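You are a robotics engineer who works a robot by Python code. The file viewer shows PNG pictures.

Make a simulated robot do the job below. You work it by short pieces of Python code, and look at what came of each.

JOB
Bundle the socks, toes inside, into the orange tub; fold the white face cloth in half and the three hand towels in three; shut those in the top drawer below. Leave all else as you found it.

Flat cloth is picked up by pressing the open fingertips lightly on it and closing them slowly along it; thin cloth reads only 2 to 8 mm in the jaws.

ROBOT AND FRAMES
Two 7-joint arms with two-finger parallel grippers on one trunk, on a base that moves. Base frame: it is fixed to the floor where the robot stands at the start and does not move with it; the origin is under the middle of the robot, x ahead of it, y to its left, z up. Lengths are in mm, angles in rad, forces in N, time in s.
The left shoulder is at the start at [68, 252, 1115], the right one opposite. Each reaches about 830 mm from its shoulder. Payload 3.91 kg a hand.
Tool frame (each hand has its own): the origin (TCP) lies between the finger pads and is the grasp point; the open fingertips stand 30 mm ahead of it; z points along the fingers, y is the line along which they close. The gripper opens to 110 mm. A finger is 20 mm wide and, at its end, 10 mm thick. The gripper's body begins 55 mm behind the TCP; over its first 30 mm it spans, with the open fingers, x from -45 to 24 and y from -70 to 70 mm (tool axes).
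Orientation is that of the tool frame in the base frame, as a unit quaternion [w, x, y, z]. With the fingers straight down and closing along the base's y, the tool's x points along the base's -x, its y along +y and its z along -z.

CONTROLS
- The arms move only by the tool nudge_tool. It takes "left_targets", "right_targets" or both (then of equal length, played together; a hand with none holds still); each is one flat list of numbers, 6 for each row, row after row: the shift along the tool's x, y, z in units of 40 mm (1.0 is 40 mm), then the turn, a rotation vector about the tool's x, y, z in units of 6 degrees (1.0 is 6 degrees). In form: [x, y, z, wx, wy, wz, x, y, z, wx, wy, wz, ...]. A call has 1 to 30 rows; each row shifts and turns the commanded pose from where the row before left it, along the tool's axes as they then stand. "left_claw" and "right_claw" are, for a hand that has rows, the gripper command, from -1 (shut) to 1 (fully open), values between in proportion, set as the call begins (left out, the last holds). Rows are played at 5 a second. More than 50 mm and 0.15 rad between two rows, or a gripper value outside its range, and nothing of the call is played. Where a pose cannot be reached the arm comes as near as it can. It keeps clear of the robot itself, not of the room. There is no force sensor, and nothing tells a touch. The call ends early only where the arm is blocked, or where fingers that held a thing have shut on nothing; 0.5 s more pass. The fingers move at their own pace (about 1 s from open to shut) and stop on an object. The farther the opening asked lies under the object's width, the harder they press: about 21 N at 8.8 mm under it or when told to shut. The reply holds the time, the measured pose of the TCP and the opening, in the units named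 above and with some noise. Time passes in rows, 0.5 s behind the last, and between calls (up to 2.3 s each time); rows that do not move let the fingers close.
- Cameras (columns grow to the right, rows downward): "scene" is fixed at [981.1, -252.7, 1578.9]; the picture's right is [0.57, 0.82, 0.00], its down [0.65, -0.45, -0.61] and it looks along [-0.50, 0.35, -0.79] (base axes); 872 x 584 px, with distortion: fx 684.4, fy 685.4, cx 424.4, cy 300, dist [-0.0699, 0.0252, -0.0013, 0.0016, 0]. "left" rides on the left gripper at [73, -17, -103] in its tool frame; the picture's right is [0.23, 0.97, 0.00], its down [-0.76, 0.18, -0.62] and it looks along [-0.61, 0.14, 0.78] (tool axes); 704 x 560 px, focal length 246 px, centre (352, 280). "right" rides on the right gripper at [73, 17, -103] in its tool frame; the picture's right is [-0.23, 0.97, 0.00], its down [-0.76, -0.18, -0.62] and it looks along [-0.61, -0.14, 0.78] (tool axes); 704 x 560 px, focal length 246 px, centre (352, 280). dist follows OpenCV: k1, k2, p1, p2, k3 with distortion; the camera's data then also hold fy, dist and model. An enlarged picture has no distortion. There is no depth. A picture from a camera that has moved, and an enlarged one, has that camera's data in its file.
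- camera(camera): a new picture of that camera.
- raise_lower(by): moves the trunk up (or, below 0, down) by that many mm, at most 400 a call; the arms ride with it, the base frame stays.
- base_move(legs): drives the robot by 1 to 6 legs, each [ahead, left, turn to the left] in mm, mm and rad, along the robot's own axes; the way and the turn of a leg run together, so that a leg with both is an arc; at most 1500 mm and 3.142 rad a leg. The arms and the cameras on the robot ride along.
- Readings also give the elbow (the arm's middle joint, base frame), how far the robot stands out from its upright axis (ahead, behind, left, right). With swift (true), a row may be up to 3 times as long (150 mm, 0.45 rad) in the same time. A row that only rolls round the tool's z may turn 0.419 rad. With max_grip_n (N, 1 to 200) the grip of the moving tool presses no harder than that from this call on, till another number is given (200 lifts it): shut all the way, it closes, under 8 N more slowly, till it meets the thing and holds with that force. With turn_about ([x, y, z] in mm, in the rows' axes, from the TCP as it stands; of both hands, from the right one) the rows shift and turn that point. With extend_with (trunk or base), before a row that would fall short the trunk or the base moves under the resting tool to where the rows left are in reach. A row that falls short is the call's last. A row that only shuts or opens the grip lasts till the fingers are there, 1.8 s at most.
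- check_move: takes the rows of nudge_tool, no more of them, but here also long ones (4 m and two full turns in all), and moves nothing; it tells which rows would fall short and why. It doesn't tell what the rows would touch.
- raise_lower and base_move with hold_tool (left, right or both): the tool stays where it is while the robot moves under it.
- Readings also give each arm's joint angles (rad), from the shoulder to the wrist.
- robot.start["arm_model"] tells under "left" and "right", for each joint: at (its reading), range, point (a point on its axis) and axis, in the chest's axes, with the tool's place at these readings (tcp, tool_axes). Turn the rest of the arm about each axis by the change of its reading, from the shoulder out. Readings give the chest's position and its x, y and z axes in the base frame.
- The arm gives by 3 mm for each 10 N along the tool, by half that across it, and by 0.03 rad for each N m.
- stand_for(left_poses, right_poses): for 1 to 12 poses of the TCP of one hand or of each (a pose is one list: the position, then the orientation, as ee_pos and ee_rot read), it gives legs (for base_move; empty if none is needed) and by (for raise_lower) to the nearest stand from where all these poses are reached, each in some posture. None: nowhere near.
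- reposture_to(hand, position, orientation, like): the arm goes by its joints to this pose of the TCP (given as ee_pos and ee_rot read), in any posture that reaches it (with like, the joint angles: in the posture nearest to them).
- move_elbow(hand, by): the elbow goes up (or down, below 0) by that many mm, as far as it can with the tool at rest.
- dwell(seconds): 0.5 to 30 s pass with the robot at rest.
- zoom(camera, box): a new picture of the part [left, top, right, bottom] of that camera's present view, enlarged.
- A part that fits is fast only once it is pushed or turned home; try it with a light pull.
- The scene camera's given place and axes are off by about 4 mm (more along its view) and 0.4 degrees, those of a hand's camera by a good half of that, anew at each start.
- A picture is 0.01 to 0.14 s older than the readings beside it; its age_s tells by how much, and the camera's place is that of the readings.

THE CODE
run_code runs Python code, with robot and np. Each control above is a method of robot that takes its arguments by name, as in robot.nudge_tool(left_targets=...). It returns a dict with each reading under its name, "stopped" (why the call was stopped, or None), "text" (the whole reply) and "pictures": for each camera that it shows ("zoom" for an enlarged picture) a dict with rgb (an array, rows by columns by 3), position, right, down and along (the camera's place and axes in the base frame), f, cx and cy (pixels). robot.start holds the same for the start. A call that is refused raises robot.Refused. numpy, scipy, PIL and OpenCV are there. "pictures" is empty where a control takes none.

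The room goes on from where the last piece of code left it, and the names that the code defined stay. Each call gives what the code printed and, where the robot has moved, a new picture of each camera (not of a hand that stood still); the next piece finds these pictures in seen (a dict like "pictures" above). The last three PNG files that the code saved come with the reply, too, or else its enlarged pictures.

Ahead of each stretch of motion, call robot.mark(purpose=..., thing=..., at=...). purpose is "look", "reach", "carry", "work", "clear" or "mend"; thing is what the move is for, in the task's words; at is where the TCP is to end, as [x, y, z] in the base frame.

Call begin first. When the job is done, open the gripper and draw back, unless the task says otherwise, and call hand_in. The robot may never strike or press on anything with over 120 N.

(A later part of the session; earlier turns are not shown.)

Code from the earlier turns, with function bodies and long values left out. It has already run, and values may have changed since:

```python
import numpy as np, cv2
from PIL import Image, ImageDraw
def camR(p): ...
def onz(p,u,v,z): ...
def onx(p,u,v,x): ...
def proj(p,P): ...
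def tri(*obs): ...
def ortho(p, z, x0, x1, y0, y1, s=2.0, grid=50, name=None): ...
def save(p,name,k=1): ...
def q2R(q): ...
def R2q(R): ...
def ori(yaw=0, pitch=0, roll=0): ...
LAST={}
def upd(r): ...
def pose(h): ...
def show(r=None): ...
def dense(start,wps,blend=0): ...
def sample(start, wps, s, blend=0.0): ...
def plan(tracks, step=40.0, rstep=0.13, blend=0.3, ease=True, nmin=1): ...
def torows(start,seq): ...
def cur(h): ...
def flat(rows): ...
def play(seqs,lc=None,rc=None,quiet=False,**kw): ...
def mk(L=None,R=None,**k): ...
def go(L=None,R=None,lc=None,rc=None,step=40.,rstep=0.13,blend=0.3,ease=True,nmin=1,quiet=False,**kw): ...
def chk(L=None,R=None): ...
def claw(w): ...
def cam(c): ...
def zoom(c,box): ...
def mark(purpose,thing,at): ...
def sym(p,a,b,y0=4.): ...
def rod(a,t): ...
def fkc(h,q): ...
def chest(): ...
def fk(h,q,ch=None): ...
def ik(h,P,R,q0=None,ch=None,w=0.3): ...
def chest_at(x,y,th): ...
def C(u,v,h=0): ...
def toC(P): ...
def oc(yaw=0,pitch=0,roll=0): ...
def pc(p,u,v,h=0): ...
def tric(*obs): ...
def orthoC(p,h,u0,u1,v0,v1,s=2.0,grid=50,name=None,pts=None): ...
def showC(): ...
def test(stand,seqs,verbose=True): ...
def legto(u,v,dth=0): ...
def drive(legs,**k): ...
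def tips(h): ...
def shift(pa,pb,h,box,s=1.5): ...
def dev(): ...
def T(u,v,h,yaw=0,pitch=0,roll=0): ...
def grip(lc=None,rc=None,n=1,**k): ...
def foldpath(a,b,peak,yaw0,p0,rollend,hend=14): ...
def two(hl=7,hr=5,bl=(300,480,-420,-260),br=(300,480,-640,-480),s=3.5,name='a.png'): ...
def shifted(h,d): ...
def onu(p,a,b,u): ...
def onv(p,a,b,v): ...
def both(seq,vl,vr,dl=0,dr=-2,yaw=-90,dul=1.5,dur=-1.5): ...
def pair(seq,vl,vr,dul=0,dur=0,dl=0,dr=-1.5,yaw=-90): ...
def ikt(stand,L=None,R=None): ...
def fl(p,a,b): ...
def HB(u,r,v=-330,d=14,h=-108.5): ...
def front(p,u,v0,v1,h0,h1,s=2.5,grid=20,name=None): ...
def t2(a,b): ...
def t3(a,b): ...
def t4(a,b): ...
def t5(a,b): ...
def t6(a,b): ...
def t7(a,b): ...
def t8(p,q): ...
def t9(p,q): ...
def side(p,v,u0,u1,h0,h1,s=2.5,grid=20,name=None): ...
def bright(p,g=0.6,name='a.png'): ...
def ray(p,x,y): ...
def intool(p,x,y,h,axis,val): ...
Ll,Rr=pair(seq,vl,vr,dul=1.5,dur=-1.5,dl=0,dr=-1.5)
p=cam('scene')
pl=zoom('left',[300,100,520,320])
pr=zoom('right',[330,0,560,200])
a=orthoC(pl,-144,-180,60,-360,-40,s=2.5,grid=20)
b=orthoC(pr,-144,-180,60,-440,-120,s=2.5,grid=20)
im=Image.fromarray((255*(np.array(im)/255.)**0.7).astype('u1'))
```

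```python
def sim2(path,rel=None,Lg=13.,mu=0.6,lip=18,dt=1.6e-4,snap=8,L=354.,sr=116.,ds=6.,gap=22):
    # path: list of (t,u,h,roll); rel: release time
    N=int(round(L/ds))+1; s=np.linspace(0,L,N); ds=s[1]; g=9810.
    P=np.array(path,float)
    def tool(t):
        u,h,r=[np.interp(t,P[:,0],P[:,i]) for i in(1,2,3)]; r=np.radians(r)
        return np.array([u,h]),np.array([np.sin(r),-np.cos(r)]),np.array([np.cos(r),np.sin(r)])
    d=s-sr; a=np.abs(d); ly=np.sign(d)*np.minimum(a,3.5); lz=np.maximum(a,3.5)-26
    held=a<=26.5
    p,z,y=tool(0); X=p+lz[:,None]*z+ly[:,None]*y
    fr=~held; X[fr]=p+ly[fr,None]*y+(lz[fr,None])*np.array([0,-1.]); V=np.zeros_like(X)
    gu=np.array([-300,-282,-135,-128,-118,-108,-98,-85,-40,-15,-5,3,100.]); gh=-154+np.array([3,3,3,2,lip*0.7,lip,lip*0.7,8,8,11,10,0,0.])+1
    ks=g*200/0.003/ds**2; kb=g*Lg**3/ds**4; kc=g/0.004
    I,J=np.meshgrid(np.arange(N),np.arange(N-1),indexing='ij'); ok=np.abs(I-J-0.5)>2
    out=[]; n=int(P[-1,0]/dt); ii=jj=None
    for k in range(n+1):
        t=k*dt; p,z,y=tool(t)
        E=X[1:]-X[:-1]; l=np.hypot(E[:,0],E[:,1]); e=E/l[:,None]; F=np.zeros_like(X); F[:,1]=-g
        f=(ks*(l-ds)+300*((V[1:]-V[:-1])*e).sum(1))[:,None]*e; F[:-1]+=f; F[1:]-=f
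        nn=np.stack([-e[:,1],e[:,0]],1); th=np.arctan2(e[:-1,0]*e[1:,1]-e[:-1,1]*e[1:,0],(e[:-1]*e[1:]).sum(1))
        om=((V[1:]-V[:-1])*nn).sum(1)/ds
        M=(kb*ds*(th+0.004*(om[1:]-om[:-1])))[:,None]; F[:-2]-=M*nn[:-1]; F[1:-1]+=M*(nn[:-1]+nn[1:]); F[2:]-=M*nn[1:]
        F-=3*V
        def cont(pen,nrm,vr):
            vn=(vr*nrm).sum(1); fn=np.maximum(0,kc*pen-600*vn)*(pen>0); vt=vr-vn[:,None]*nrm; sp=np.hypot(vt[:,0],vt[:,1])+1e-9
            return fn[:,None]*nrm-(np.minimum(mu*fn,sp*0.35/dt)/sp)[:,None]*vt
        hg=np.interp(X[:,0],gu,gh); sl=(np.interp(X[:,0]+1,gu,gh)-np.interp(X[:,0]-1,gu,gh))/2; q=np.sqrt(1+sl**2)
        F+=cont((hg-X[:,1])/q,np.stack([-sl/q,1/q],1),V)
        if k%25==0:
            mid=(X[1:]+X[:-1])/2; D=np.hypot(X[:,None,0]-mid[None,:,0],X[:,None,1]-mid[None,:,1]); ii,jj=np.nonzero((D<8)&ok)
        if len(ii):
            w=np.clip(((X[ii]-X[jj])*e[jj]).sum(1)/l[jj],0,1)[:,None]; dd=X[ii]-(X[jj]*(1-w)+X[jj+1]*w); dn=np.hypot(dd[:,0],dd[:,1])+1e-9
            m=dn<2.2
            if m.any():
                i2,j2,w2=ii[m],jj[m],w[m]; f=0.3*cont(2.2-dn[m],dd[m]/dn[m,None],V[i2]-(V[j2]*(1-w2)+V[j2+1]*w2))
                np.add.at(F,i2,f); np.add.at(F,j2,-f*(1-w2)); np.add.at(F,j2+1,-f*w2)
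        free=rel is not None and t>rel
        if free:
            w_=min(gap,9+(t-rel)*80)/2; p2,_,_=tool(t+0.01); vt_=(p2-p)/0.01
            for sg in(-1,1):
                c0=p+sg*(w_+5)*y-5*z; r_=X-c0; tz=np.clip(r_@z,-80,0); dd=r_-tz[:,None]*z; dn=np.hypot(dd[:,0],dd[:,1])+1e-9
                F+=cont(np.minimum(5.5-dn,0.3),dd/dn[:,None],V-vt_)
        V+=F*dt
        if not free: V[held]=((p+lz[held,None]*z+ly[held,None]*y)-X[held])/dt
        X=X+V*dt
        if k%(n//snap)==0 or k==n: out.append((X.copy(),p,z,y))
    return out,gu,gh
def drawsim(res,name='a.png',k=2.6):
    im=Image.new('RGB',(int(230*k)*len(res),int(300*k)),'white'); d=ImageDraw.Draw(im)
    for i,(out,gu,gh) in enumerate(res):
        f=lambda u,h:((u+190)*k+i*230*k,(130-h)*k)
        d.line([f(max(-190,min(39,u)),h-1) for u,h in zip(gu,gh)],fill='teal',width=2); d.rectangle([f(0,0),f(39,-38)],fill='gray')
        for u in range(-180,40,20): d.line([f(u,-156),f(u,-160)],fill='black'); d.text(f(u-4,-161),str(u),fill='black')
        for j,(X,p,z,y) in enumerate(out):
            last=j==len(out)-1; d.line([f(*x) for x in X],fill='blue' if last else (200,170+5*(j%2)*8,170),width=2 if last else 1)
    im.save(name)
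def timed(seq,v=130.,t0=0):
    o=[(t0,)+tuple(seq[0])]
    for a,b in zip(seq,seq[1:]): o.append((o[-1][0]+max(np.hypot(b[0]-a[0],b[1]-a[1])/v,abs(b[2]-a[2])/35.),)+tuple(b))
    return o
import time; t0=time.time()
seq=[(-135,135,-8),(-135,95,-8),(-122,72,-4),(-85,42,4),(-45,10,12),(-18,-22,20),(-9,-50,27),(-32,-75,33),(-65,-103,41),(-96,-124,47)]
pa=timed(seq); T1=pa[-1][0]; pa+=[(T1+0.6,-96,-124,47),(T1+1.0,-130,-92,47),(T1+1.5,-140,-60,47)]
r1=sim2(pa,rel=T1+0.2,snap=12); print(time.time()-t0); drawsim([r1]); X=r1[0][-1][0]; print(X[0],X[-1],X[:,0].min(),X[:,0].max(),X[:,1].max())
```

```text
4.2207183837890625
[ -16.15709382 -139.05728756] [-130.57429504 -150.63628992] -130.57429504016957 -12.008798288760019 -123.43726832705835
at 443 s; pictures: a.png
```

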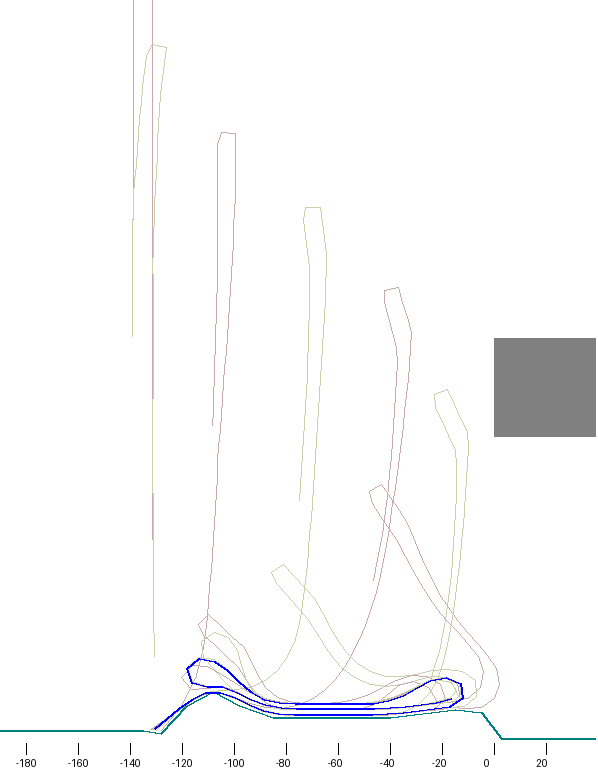

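```python
seq=[(-135,135,-8),(-133,97,-7),(-119,74,-3),(-83,44,4),(-44,12,12),(-18,-20,20),(-9,-48,27),(-32,-73,32),(-66,-99,38),(-101,-119,42)]
ret=[(-124,-90,41),(-132,-50,36)]
pa=timed(seq); T1=pa[-1][0]; pa+=[(T1+0.6,)+seq[-1],(T1+1.0,)+ret[0],(T1+1.5,)+ret[1]]
res=[sim2(pa,rel=T1+0.2,snap=10,Lg=a,mu=b,lip=c_) for a,b,c_ in[(10,0.9,10),(13,0.5,18),(17,0.6,12)]]; drawsim(res,k=2.2)
for r_ in res: X=r_[0][-1][0]; print(X[0].round(),X[-1].round(),X[:35,0].min().round(),X[:,0].max().round(),X[:,1].max().round())
def clear2(seq):
    best=[1e9,1e9]
    for a,b in zip(seq,seq[1:]):
        for t in np.linspace(0,1,12):
            u,h,r=np.array(a)*(1-t)+np.array(b)*t; r=np.radians(r); z=np.array([np.sin(r),-np.cos(r)]); y=np.array([np.cos(r),np.sin(r)])
            pts=np.array([np.array([u,h])-dz*z+sg*w*y for dz,w in [(0,15),(28,15),(30,22),(60,24),(84,26)]+[(d_,70) for d_ in range(85,176,10)]+[(220,55),(260,55)] for sg in np.linspace(-1,1,9)])
            for i,(u0,u1,h0,h1) in enumerate([(-312,-282,-200,-47),(0,600,-40,0)]):
                best[i]=min(best[i],np.hypot(np.maximum(0,np.maximum(u0-pts[:,0],pts[:,0]-u1)),np.maximum(0,np.maximum(h0-pts[:,1],pts[:,1]-h1))).min())
    return np.round(best)
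print('clear',clear2(seq+ret))
Ld,Rd=pair(seq[1:]+ret,-97,-308,dul=1,dur=0,dl=0,dr=-1.5)
print(chk(Ld,Rd)['text'][:700])
```

```text
[ -22. -141.] [-123. -148.] -106.0 -14.0 -128.0
[ -24. -141.] [-131. -151.] -128.0 -18.0 -129.0
[ -21. -140.] [-128. -150.] -125.0 -13.0 -126.0
clear [16.  0.]
every row is in reach
every row is in reach
at 443 s; pictures: scene, a.png
```

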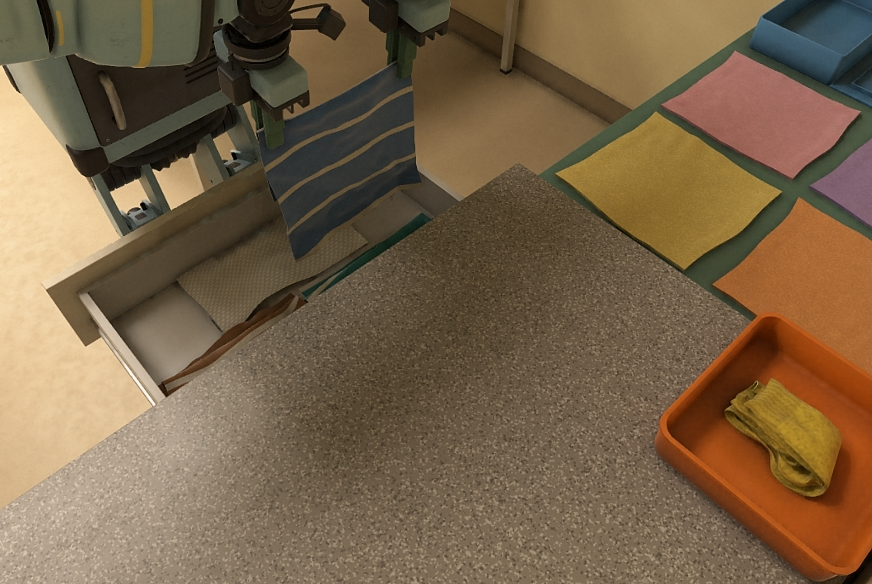

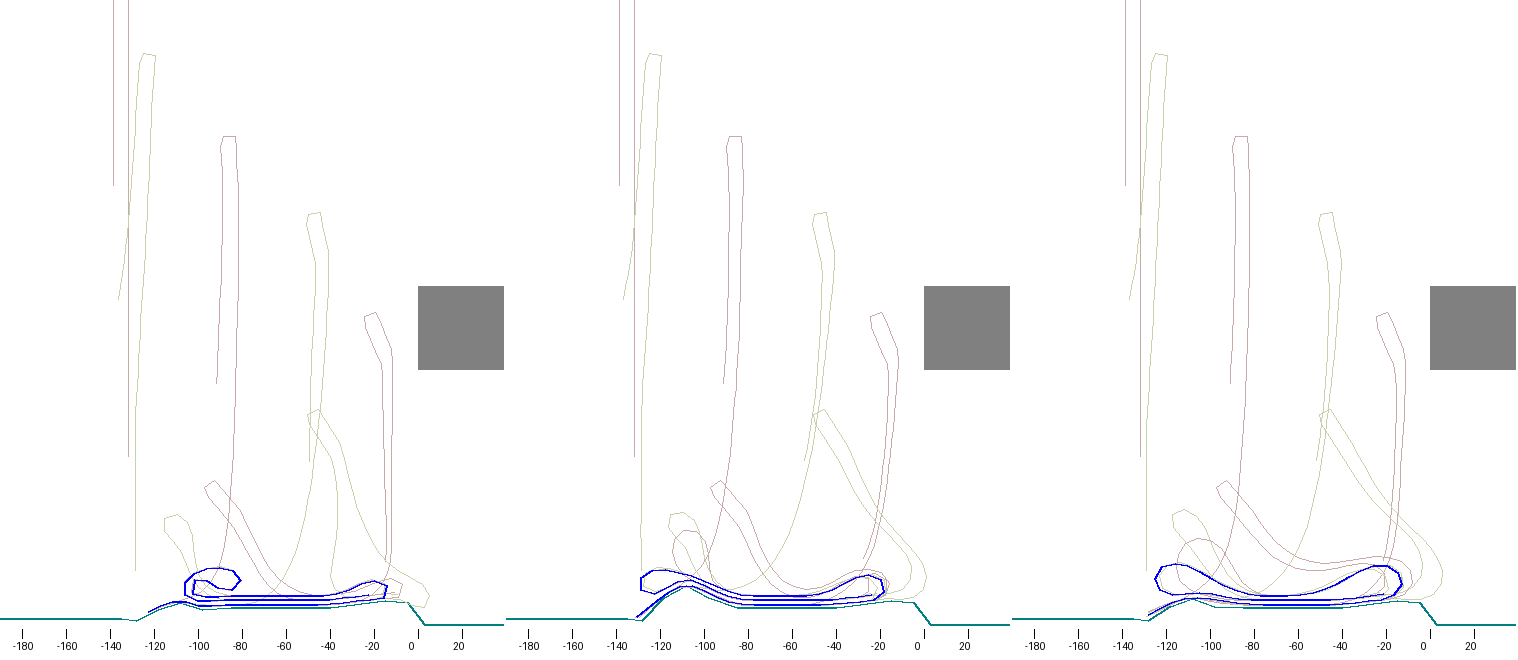

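```python
seq=[(-135,135,-8),(-134,97,-7),(-121,74,-3),(-86,44,4),(-48,12,12),(-24,-20,19),(-14,-52,27),(-36,-75,32),(-68,-100,39),(-101,-120,44)]
for ret in ([(-122,-113,41),(-140,-95,35),(-140,-50,28)],):
    pa=timed(seq); T1=pa[-1][0]; pa+=[(T1+0.6,)+seq[-1],(T1+0.95,)+ret[0],(T1+1.25,)+ret[1],(T1+1.7,)+ret[2],(T1+2.,)+ret[2]]
    res=[sim2(pa,rel=T1+0.2,snap=14,Lg=a,mu=b,lip=c_) for a,b,c_ in[(10,0.9,10),(13,0.9,18),(17,0.6,12)]]; drawsim(res,k=2.2)
    for r_ in res: X=r_[0][-1][0]; print(X[0].round(),X[-1].round(),X[:35,0].min().round(),X[:,0].max().round(),X[:,1].max().round())
    print('clear',clear2(seq),clear2(seq[-1:]+ret))
```

```text
[ -22. -141.] [-123. -149.] -107.0 -15.0 -128.0
[ -24. -140.] [-131. -151.] -130.0 -19.0 -129.0
[ -17. -140.] [-128. -148.] -117.0 -8.0 -124.0
clear [10.  2.] [  7. 110.]
at 443 s; pictures: a.png
```

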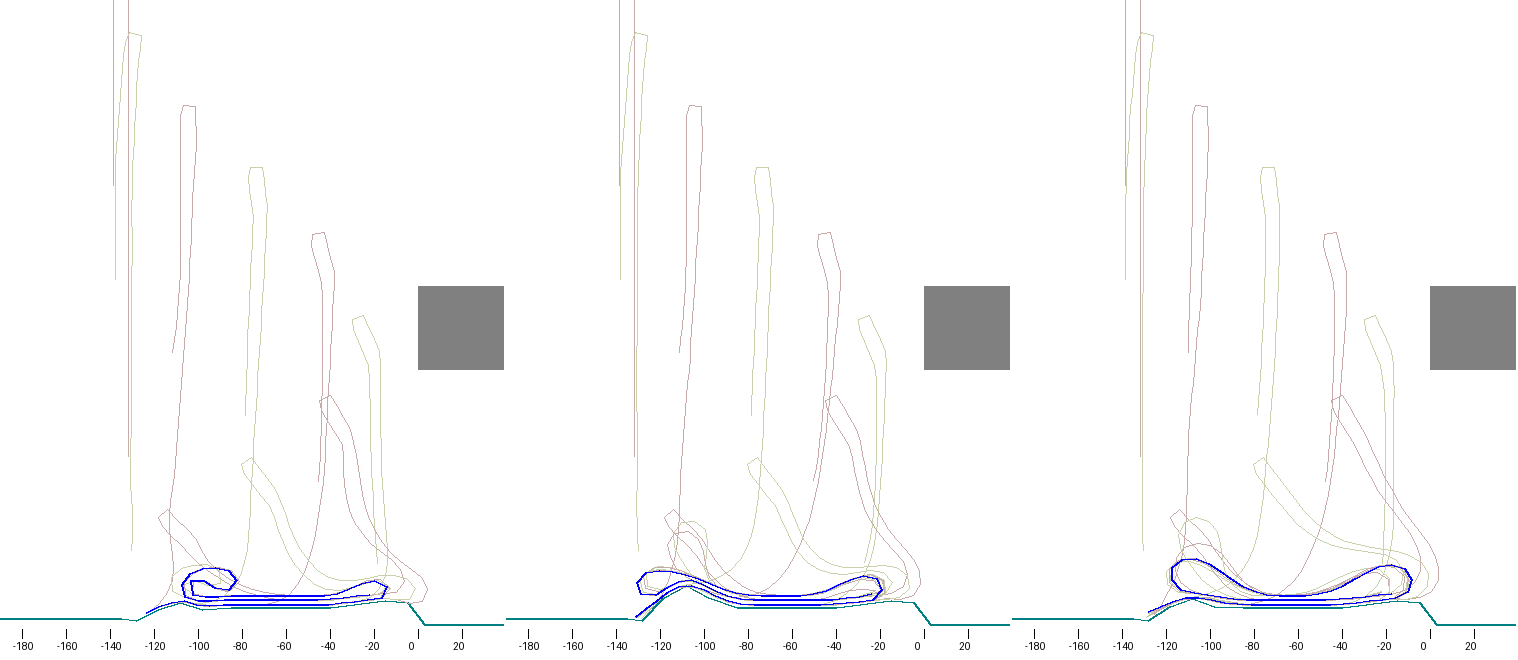

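```python
base=[(-135,135,-8),(-134,97,-7),(-121,74,-3),(-86,44,4),(-48,12,12),(-25,-20,19),(-15,-53,27),(-37,-76,32),(-70,-101,37)]
allres=[]
for end,ret in [((-106,-125,40),[(-124,-116,38),(-140,-96,33),(-140,-50,28)]),((-110,-122,40),[(-128,-114,37),(-142,-94,32),(-140,-50,28)])]:
    seq=base+[end]
    pa=timed(seq); T1=pa[-1][0]; pa+=[(T1+0.6,)+seq[-1],(T1+0.95,)+ret[0],(T1+1.25,)+ret[1],(T1+1.7,)+ret[2],(T1+2.,)+ret[2]]
    res=[sim2(pa,rel=T1+0.2,snap=14,Lg=a,mu=b,lip=c_,gap=20) for a,b,c_ in[(10,0.9,10),(13,0.7,12),(17,0.6,12)]]; allres+=res
    for r_ in res: X=r_[0][-1][0]; print(X[0].round(),X[-1].round(),X[:35,0].min().round(),X[:,0].max().round(),X[:,1].max().round())
    print('clear',clear2(seq),clear2(seq[-1:]+ret))
drawsim(allres,k=1.4)
```

```text
[ -25. -141.] [-124. -149.] -137.0 -17.0 -134.0
[ -26. -141.] [-128. -151.] -136.0 -20.0 -132.0
[ -25. -141.] [-129. -150.] -131.0 -18.0 -128.0
clear [15.  3.] [ 12. 107.]
[ -30. -142.] [-123. -149.] -141.0 -18.0 -134.0
[ -30. -142.] [-128. -151.] -140.0 -23.0 -131.0
[ -32. -141.] [-129. -151.] -142.0 -26.0 -129.0
clear [14.  3.] [ 13. 111.]
at 443 s; pictures: a.png
```

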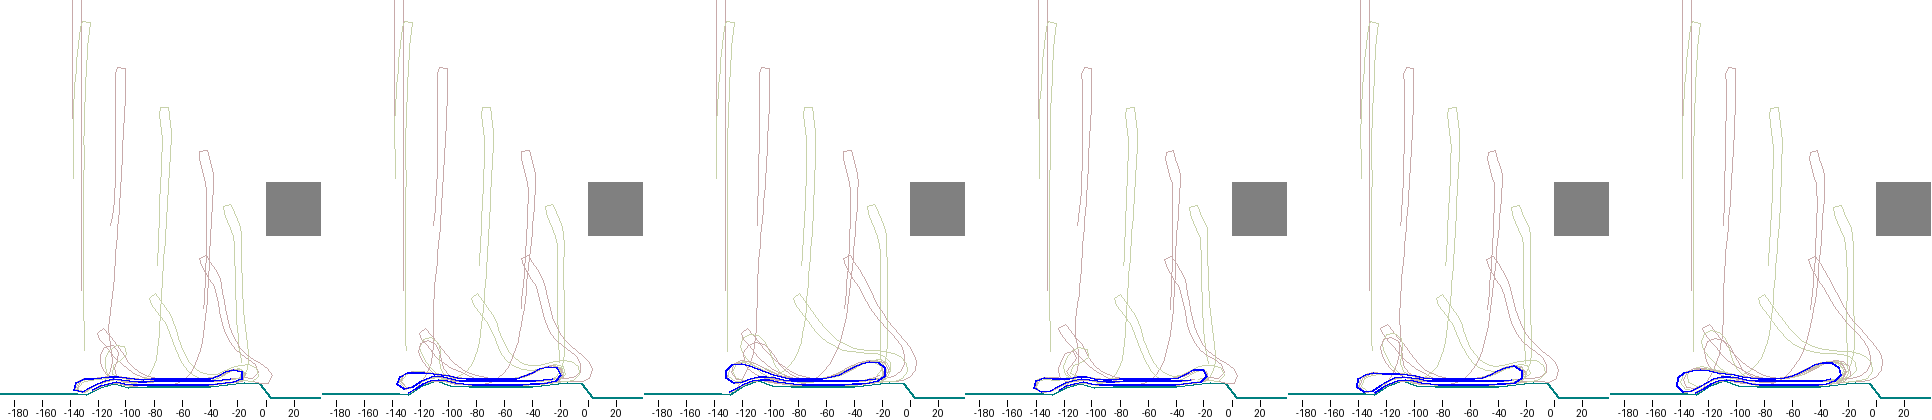

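```python
Ld,Rd=pair(base[1:7],[-96,-95,-94,-94,-94,-94],[-307,-306,-305,-305,-305,-305],dul=1,dur=0,dl=-0.5,dr=-1.5)
c=chk(Ld,Rd); print(c['text'][:300])
if 'short' not in c['text']:
    mark('work','blue hand towel',Rd[-1][0])
    go(Ld,Rd,step=25); print(dev())
    pl,pr=two(-143,-143,(-170,40,-260,-40),(-170,40,-400,-180),s=3)
    p=zoom('left',[200,110,480,330]); bright(p,0.6,'l.png')
```

```text
every row is in reach
every row is in reach
left [412.5 194.9 882.5] z [ 0.45  0.06 -0.89] y [0.88 0.12 0.46] w 8.8 q [1.756, 0.796, -2.161, 2.098, 0.654, -1.049, 0.117] elb [222.9, 427.0, 1211.0]
right [439.6  -9.1 881.2] z [ 0.45  0.06 -0.89] y [0.88 0.12 0.46] w 8.8 q [1.862, 0.01, -2.236, 1.763, -2.176, 1.063, 0.483] elb [400.9, -259.0, 1241.1]
t 445.4 stopped None base [17.0, -80.1, 0.134] chest [19.6, -77.1, 1242.2] trunk [-490.0, 24.0]
{'left': array([-0.4, -2.7,  0.3]), 'right': array([-0.1,  2.5, -0. ])}
at 445 s; pictures: scene, right, left, a.png, l.png
```

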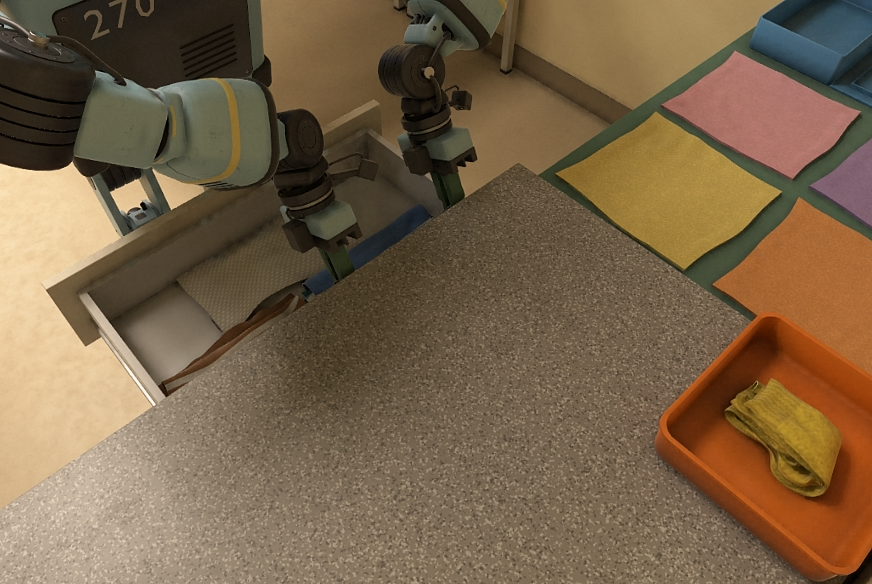

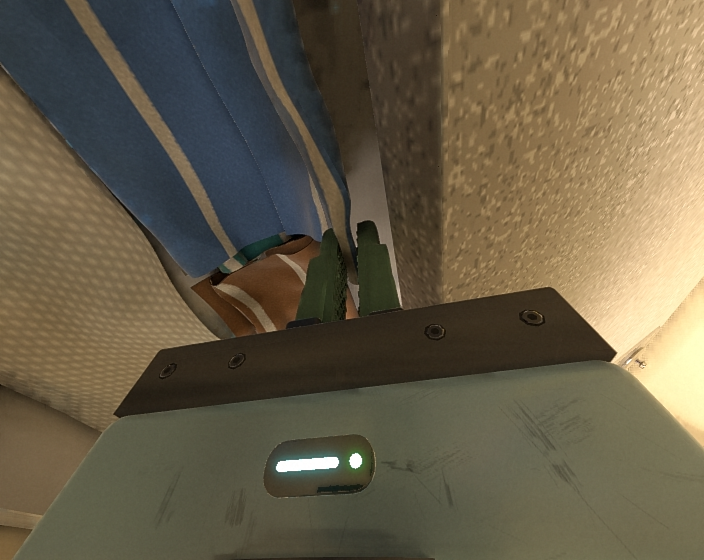

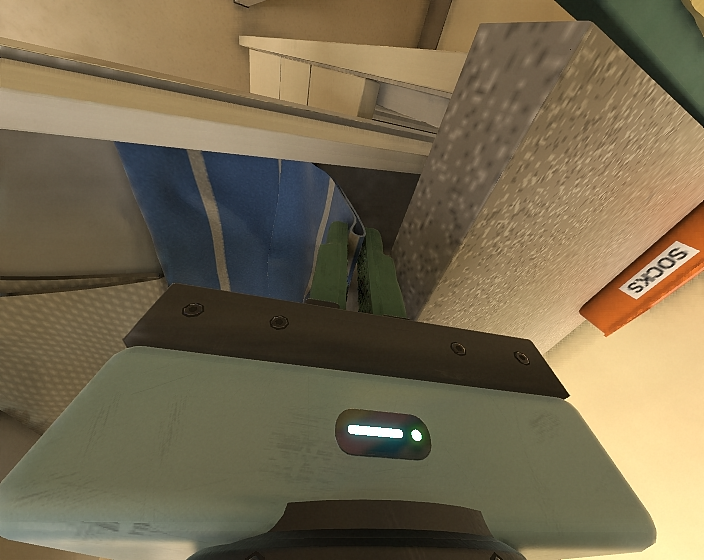

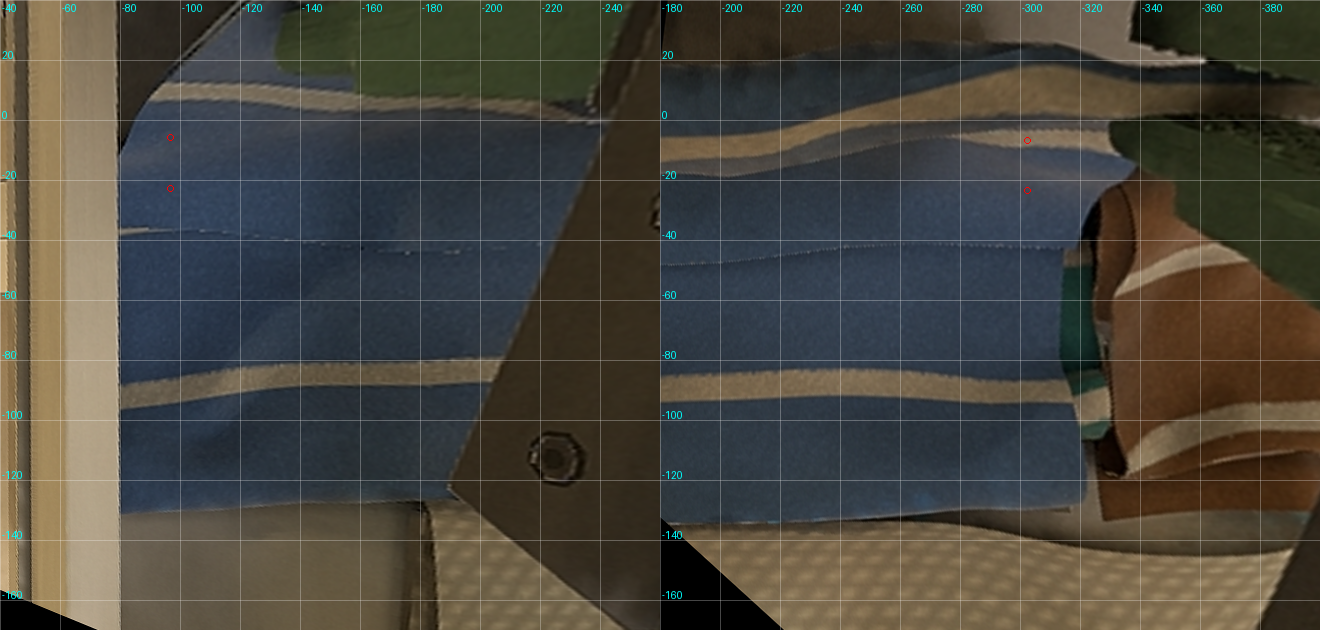

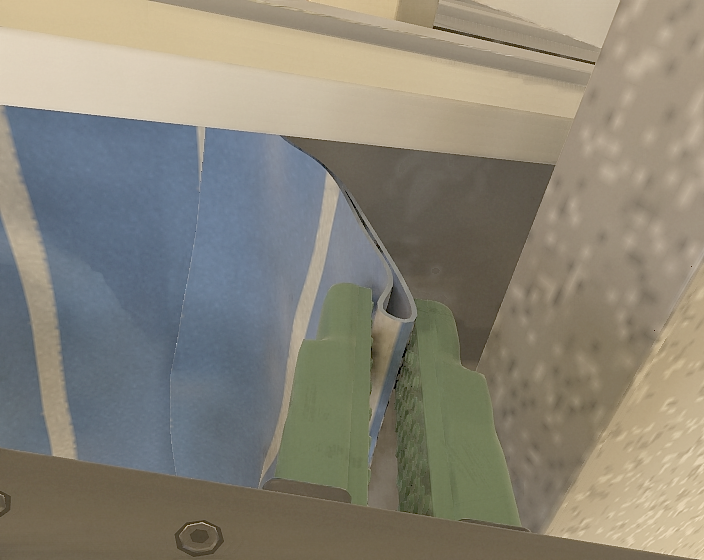

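```python
p=zoom('right',[150,210,270,310]); bright(p,0.55,'r.png')
p=zoom('left',[90,125,230,240]); bright(p,0.55,'l.png')
p=zoom('scene',[290,195,440,305]); bright(p,0.6,'s.png')
```

```text
at 445 s; pictures: r.png, l.png, s.png
```

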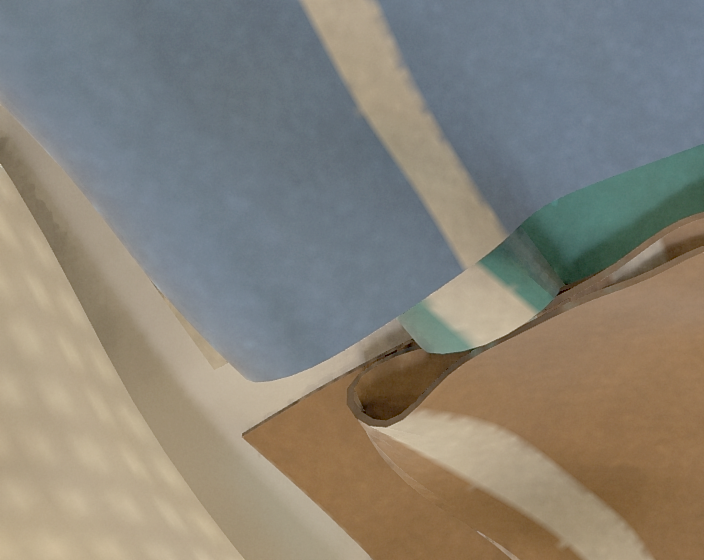

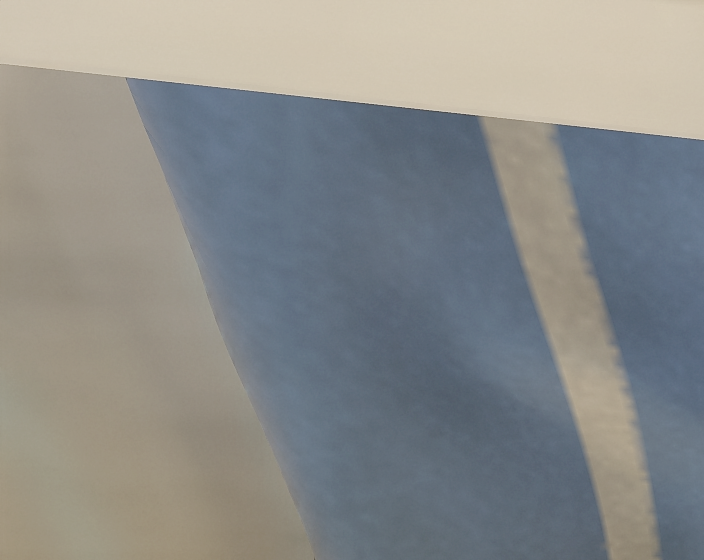

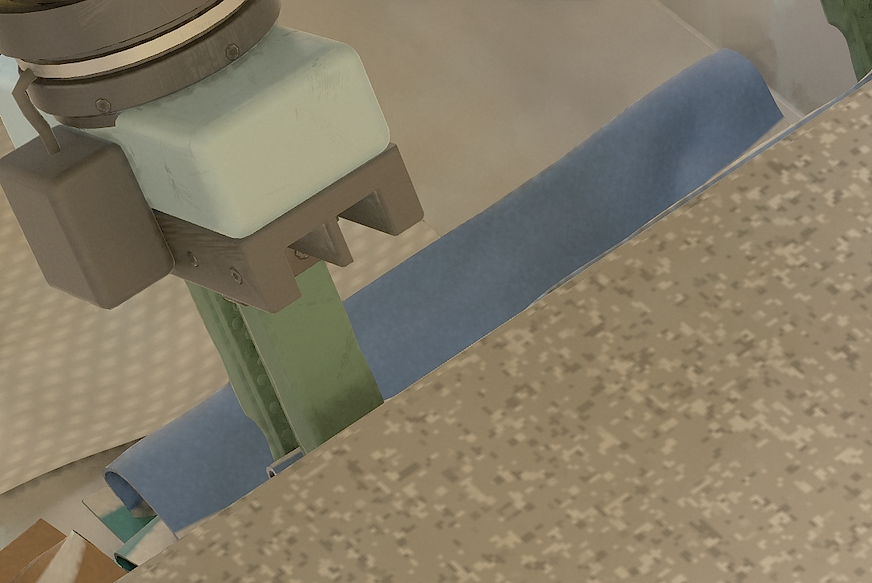

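```python
tuck=[(-112,135,-8),(-118,80,-7),(-138,58,-5),(-140,45,-3),(-100,22,4),(-52,-8,12),(-25,-28,19),(-15,-53,27)]
res=[]
for Lg_,mu_ in[(11,0.9),(14,0.7),(17,0.5)]:
    pa=timed(tuck+[(-25,-20,19),(-24,16,14),(-25,-20,19),(-15,-53,27)],v=110)
    res.append(sim2(pa,snap=14,Lg=Lg_,mu=mu_,lip=15)); X=res[-1][0][-1][0]; print(X[0].round(),X[-1].round())
drawsim(res,k=2.2)
```

```text
[ -20. -141.] [-121. -144.]
[ -23. -141.] [-130. -151.]
[ -21. -141.] [-128. -146.]
at 445 s; pictures: a.png
```

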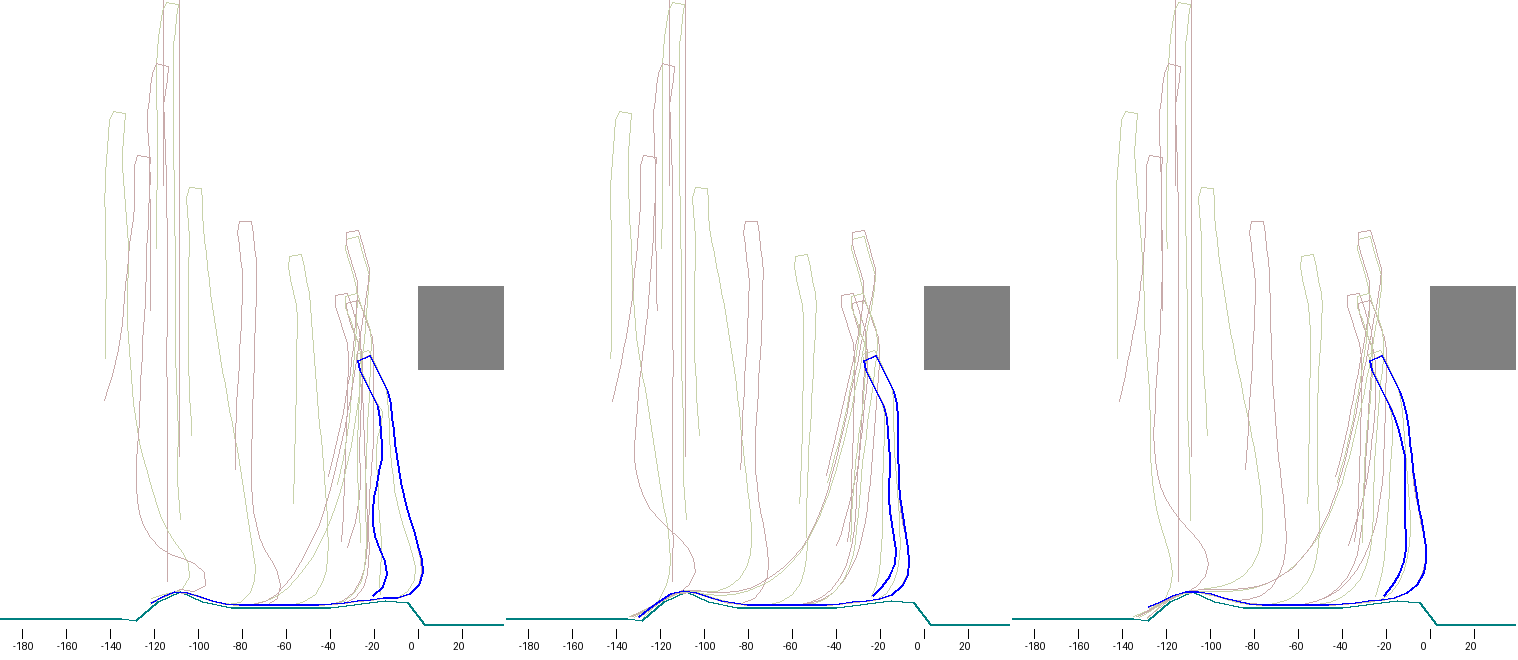

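```python
Ld,Rd=pair([(-25,-20,19),(-24,14,14)],-94,-305,dul=1,dur=0,dl=-0.5,dr=-1.5)
mark('mend','blue hand towel',Rd[-1][0])
go(Ld,Rd,step=22,quiet=True); print(dev())
pl,pr=two(-143,-143,(-170,40,-260,-40),(-170,40,-400,-180),s=3)
p=zoom('scene',[290,195,440,305]); bright(p,0.6,'s.png')
```

```text
{'left': array([-1.3, -2.6,  0.7]), 'right': array([-0.5,  2. ,  0.5])}
at 447 s; pictures: scene, right, left, a.png, s.png
```

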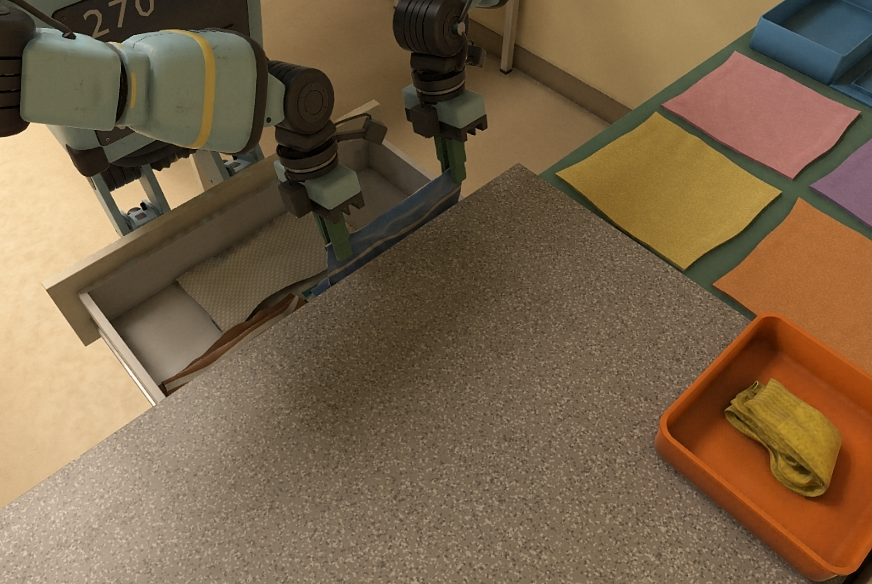

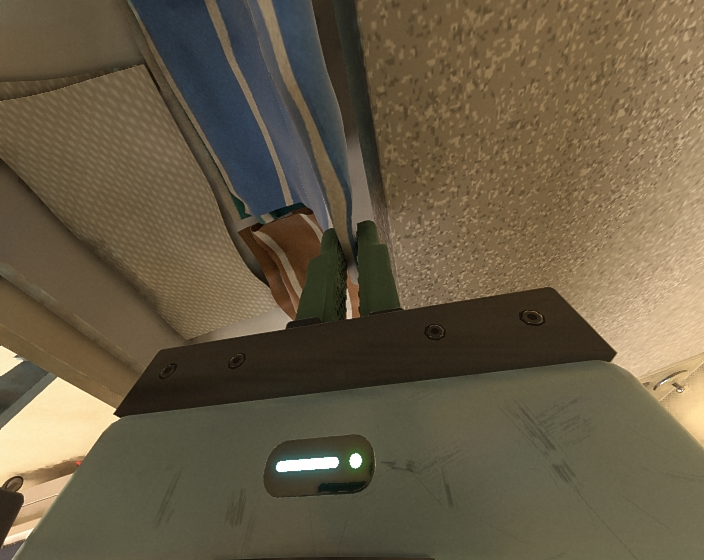

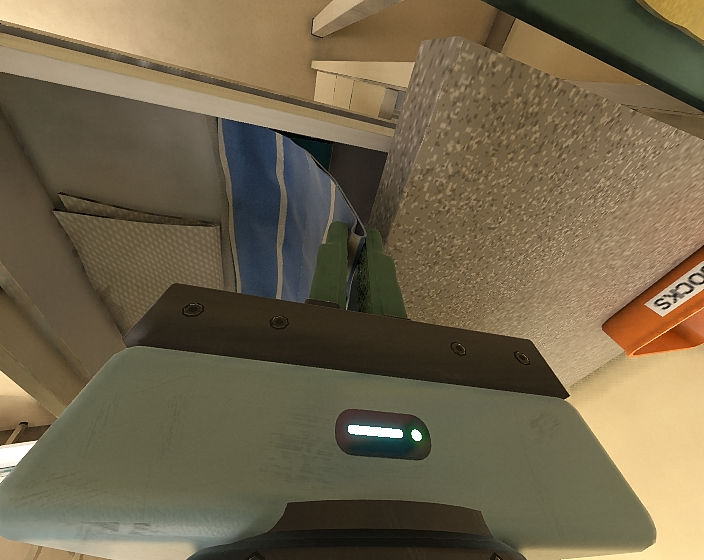

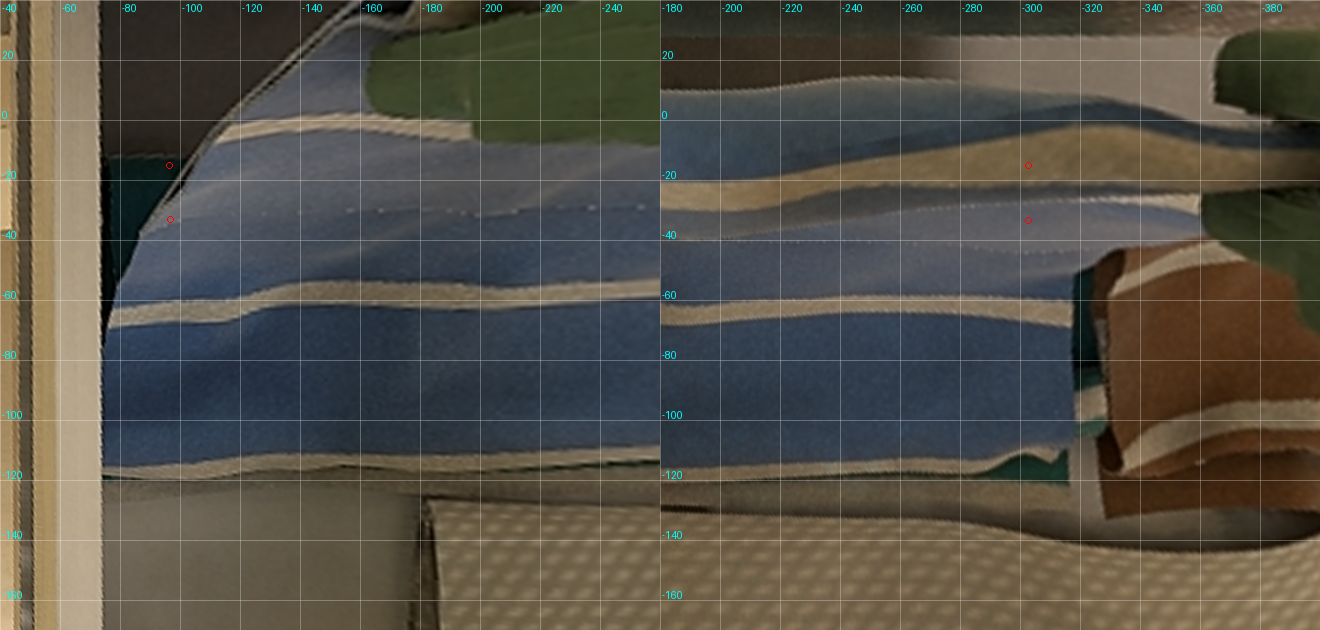

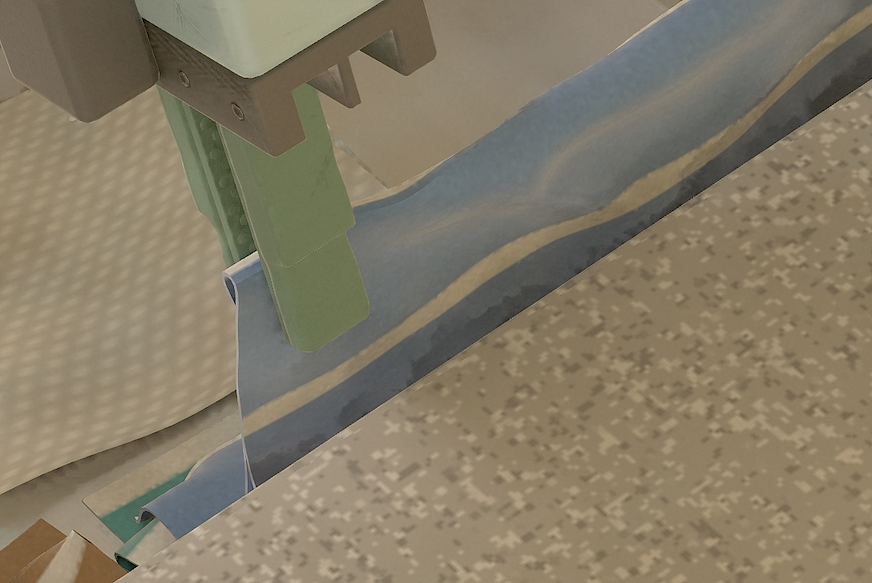

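```python
sq=[(-25,-20,19),(-15,-52,27),(-35,-74,32),(-66,-101,37),(-98,-124,40)]
Ld,Rd=pair(sq,-94,-305,dul=0.5,dur=0,dl=0,dr=-1.5)
c=chk(Ld,Rd); print(c['text'][:300])
if 'short' not in c['text']:
    mark('work','blue hand towel',Rd[-1][0])
    go(Ld,Rd,step=22,blend=0.15); print(dev())
    pl,pr=two(-138,-138,(-170,40,-260,-40),(-170,40,-400,-180),s=3)
    p=zoom('right',[230,110,470,300]); bright(p,0.6,'r.png')
```

```text
every row is in reach
every row is in reach
left [324.2 182.3 808.1] z [ 0.64  0.09 -0.76] y [0.75 0.11 0.65] w 8.6 q [1.332, 0.824, -2.168, 2.194, -0.058, -1.302, 0.414] elb [183.1, 429.1, 1113.0]
right [351.8 -21.1 806.5] z [ 0.64  0.09 -0.76] y [0.76 0.1  0.64] w 8.8 q [1.613, -0.138, -2.396, 1.848, -2.601, 1.4, 0.906] elb [378.1, -216.1, 1156.2]
t 449.9 stopped None base [17.0, -80.1, 0.134] chest [19.8, -76.9, 1242.0] trunk [-490.0, 24.0]
{'left': array([-0.4, -3.2,  0.1]), 'right': array([-0.1,  2.5,  0. ])}
at 450 s; pictures: scene, right, left, a.png, r.png
```

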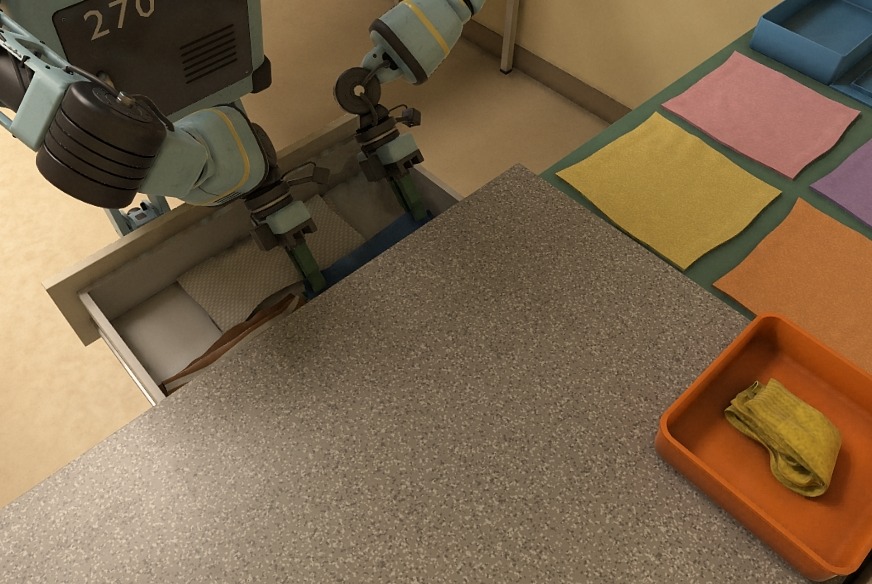

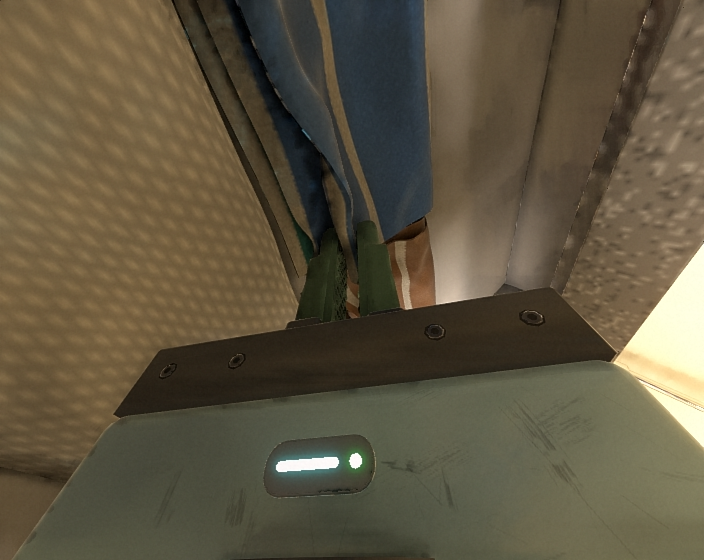

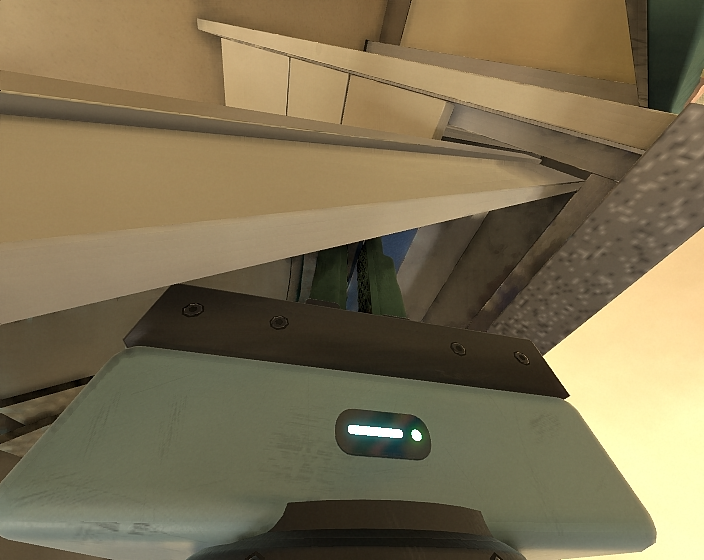

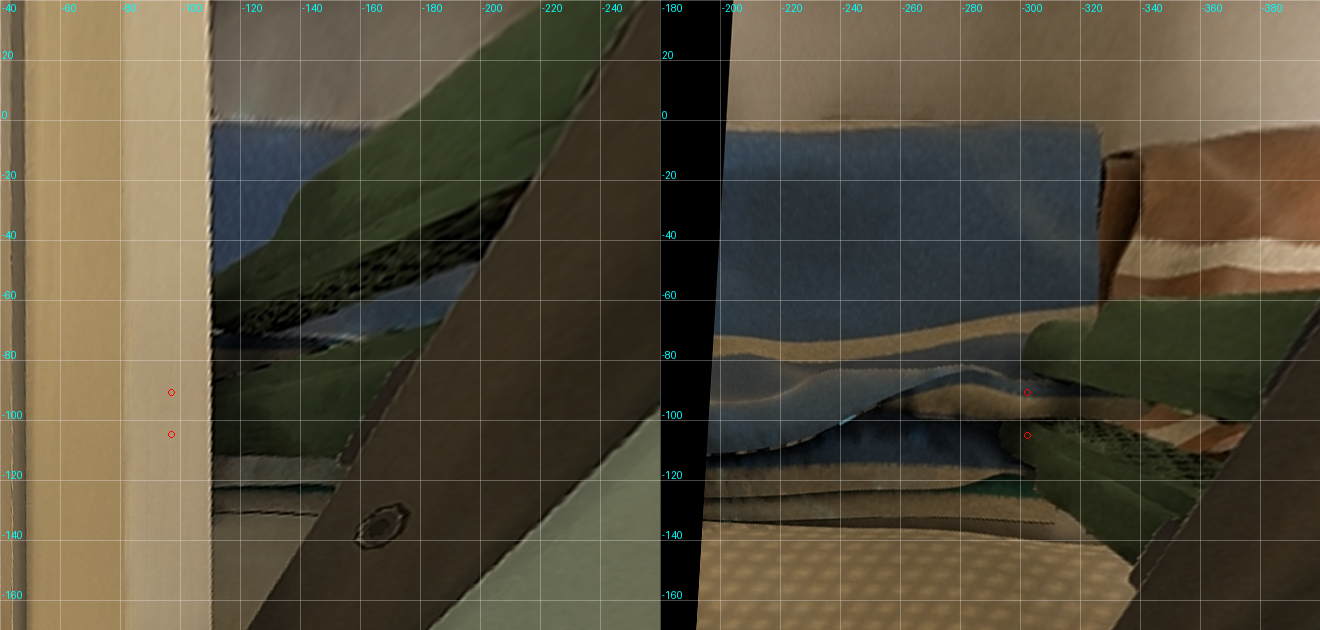

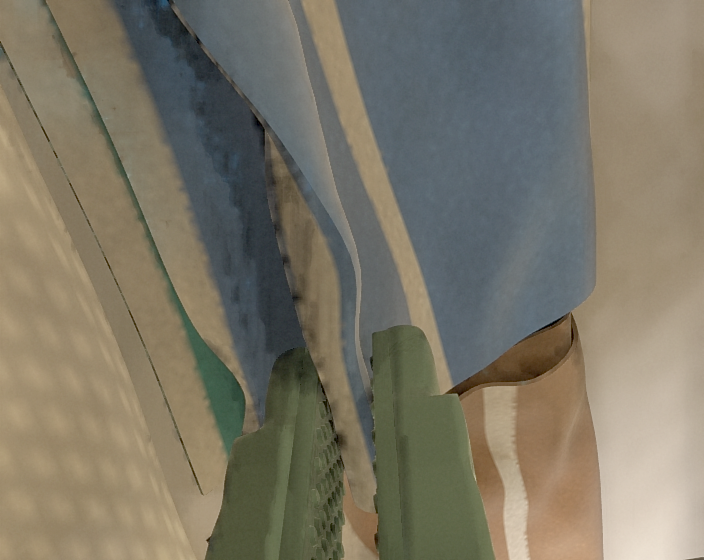

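```python
sq=[(-117,-115,38),(-134,-96,33),(-140,-45,26),(-150,10,20)]
Ld,Rd=pair(sq,-94,-305,dul=0.5,dur=0,dl=0,dr=-1.5)
c=chk(Ld,Rd); print(c['text'][:300], clear2([(-98,-124,40)]+sq))
if 'short' not in c['text']:
    mark('clear','blue hand towel',Rd[-1][0])
    grip(lc=claw(21),rc=claw(21))
    go(Ld,Rd,step=20); print(dev())
    pl,pr=two(-136,-136,(-170,40,-260,-40),(-170,40,-400,-180),s=3)
    p=zoom('scene',[290,195,440,305]); bright(p,0.6,'s.png')
```

```text
left hand would fall short: row 4 (row 4: joint 4 at its end (1 is at the shoulder); short by 38.0 mm and 0.07 rad; the last pose is in reach with the trunk moved by -350.0 mm; with extend_with the robot looks for a place from which the rows are in reach)
left hand would fall short: row 4 (row 4: joint 4 at its end (1 is at the shoulder); short by 38.0 mm and 0.07 rad; the last pose is in reach with the trunk moved by -350.0 mm; with extend_with the robot looks for a place from which the rows are in reach) [18. 99.]
at 450 s; pictures: scene
```

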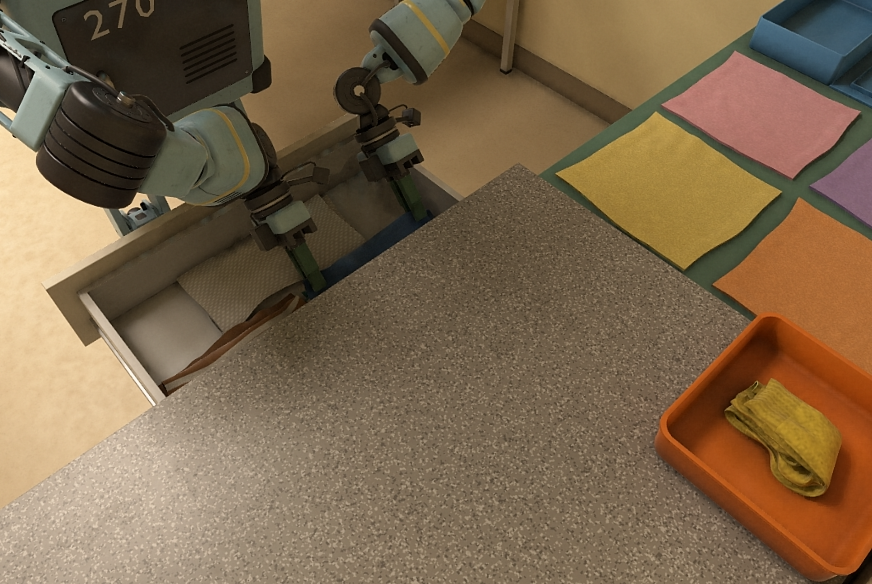

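```python
sq=[(-117,-115,38),(-134,-96,32),(-135,-45,20),(-130,10,6)]
Ld,Rd=pair(sq,-94,-305,dul=0.5,dur=0,dl=0,dr=-1.5)
c=chk(Ld,Rd); print(c['text'][:300], clear2([(-98,-124,40)]+sq))
if 'short' not in c['text']:
    mark('clear','blue hand towel',Rd[-1][0])
    grip(lc=claw(21),rc=claw(21))
    go(Ld,Rd,step=20); print(dev())
    pl,pr=two(-136,-136,(-170,40,-260,-40),(-170,40,-400,-180),s=3)
    p=zoom('scene',[290,195,440,305]); bright(p,0.6,'s.png')
```

```text
every row is in reach
every row is in reach [18. 99.]
grip 21.6 20.7 None 450.5
left [308.1 181.2 949.4] z [ 0.1   0.01 -0.99] y [0.99 0.14 0.1 ] w 21.6 q [1.805, 0.944, -1.962, 2.356, 1.192, -1.286, -0.087] elb [187.0, 456.0, 1229.0]
right [335.6 -24.1 947.4] z [ 0.1   0.02 -0.99] y [0.98 0.14 0.11] w 20.7 q [1.908, 0.129, -1.993, 2.002, -1.754, 1.182, 0.333] elb [405.1, -295.3, 1263.0]
t 452.8 stopped None base [17.0, -80.1, 0.134] chest [19.3, -76.9, 1242.3] trunk [-490.0, 24.0]
{'left': array([-0.7, -2.2,  0.6]), 'right': array([-0.7,  1.7,  0.1])}
at 453 s; pictures: scene, right, left, a.png, s.png
```

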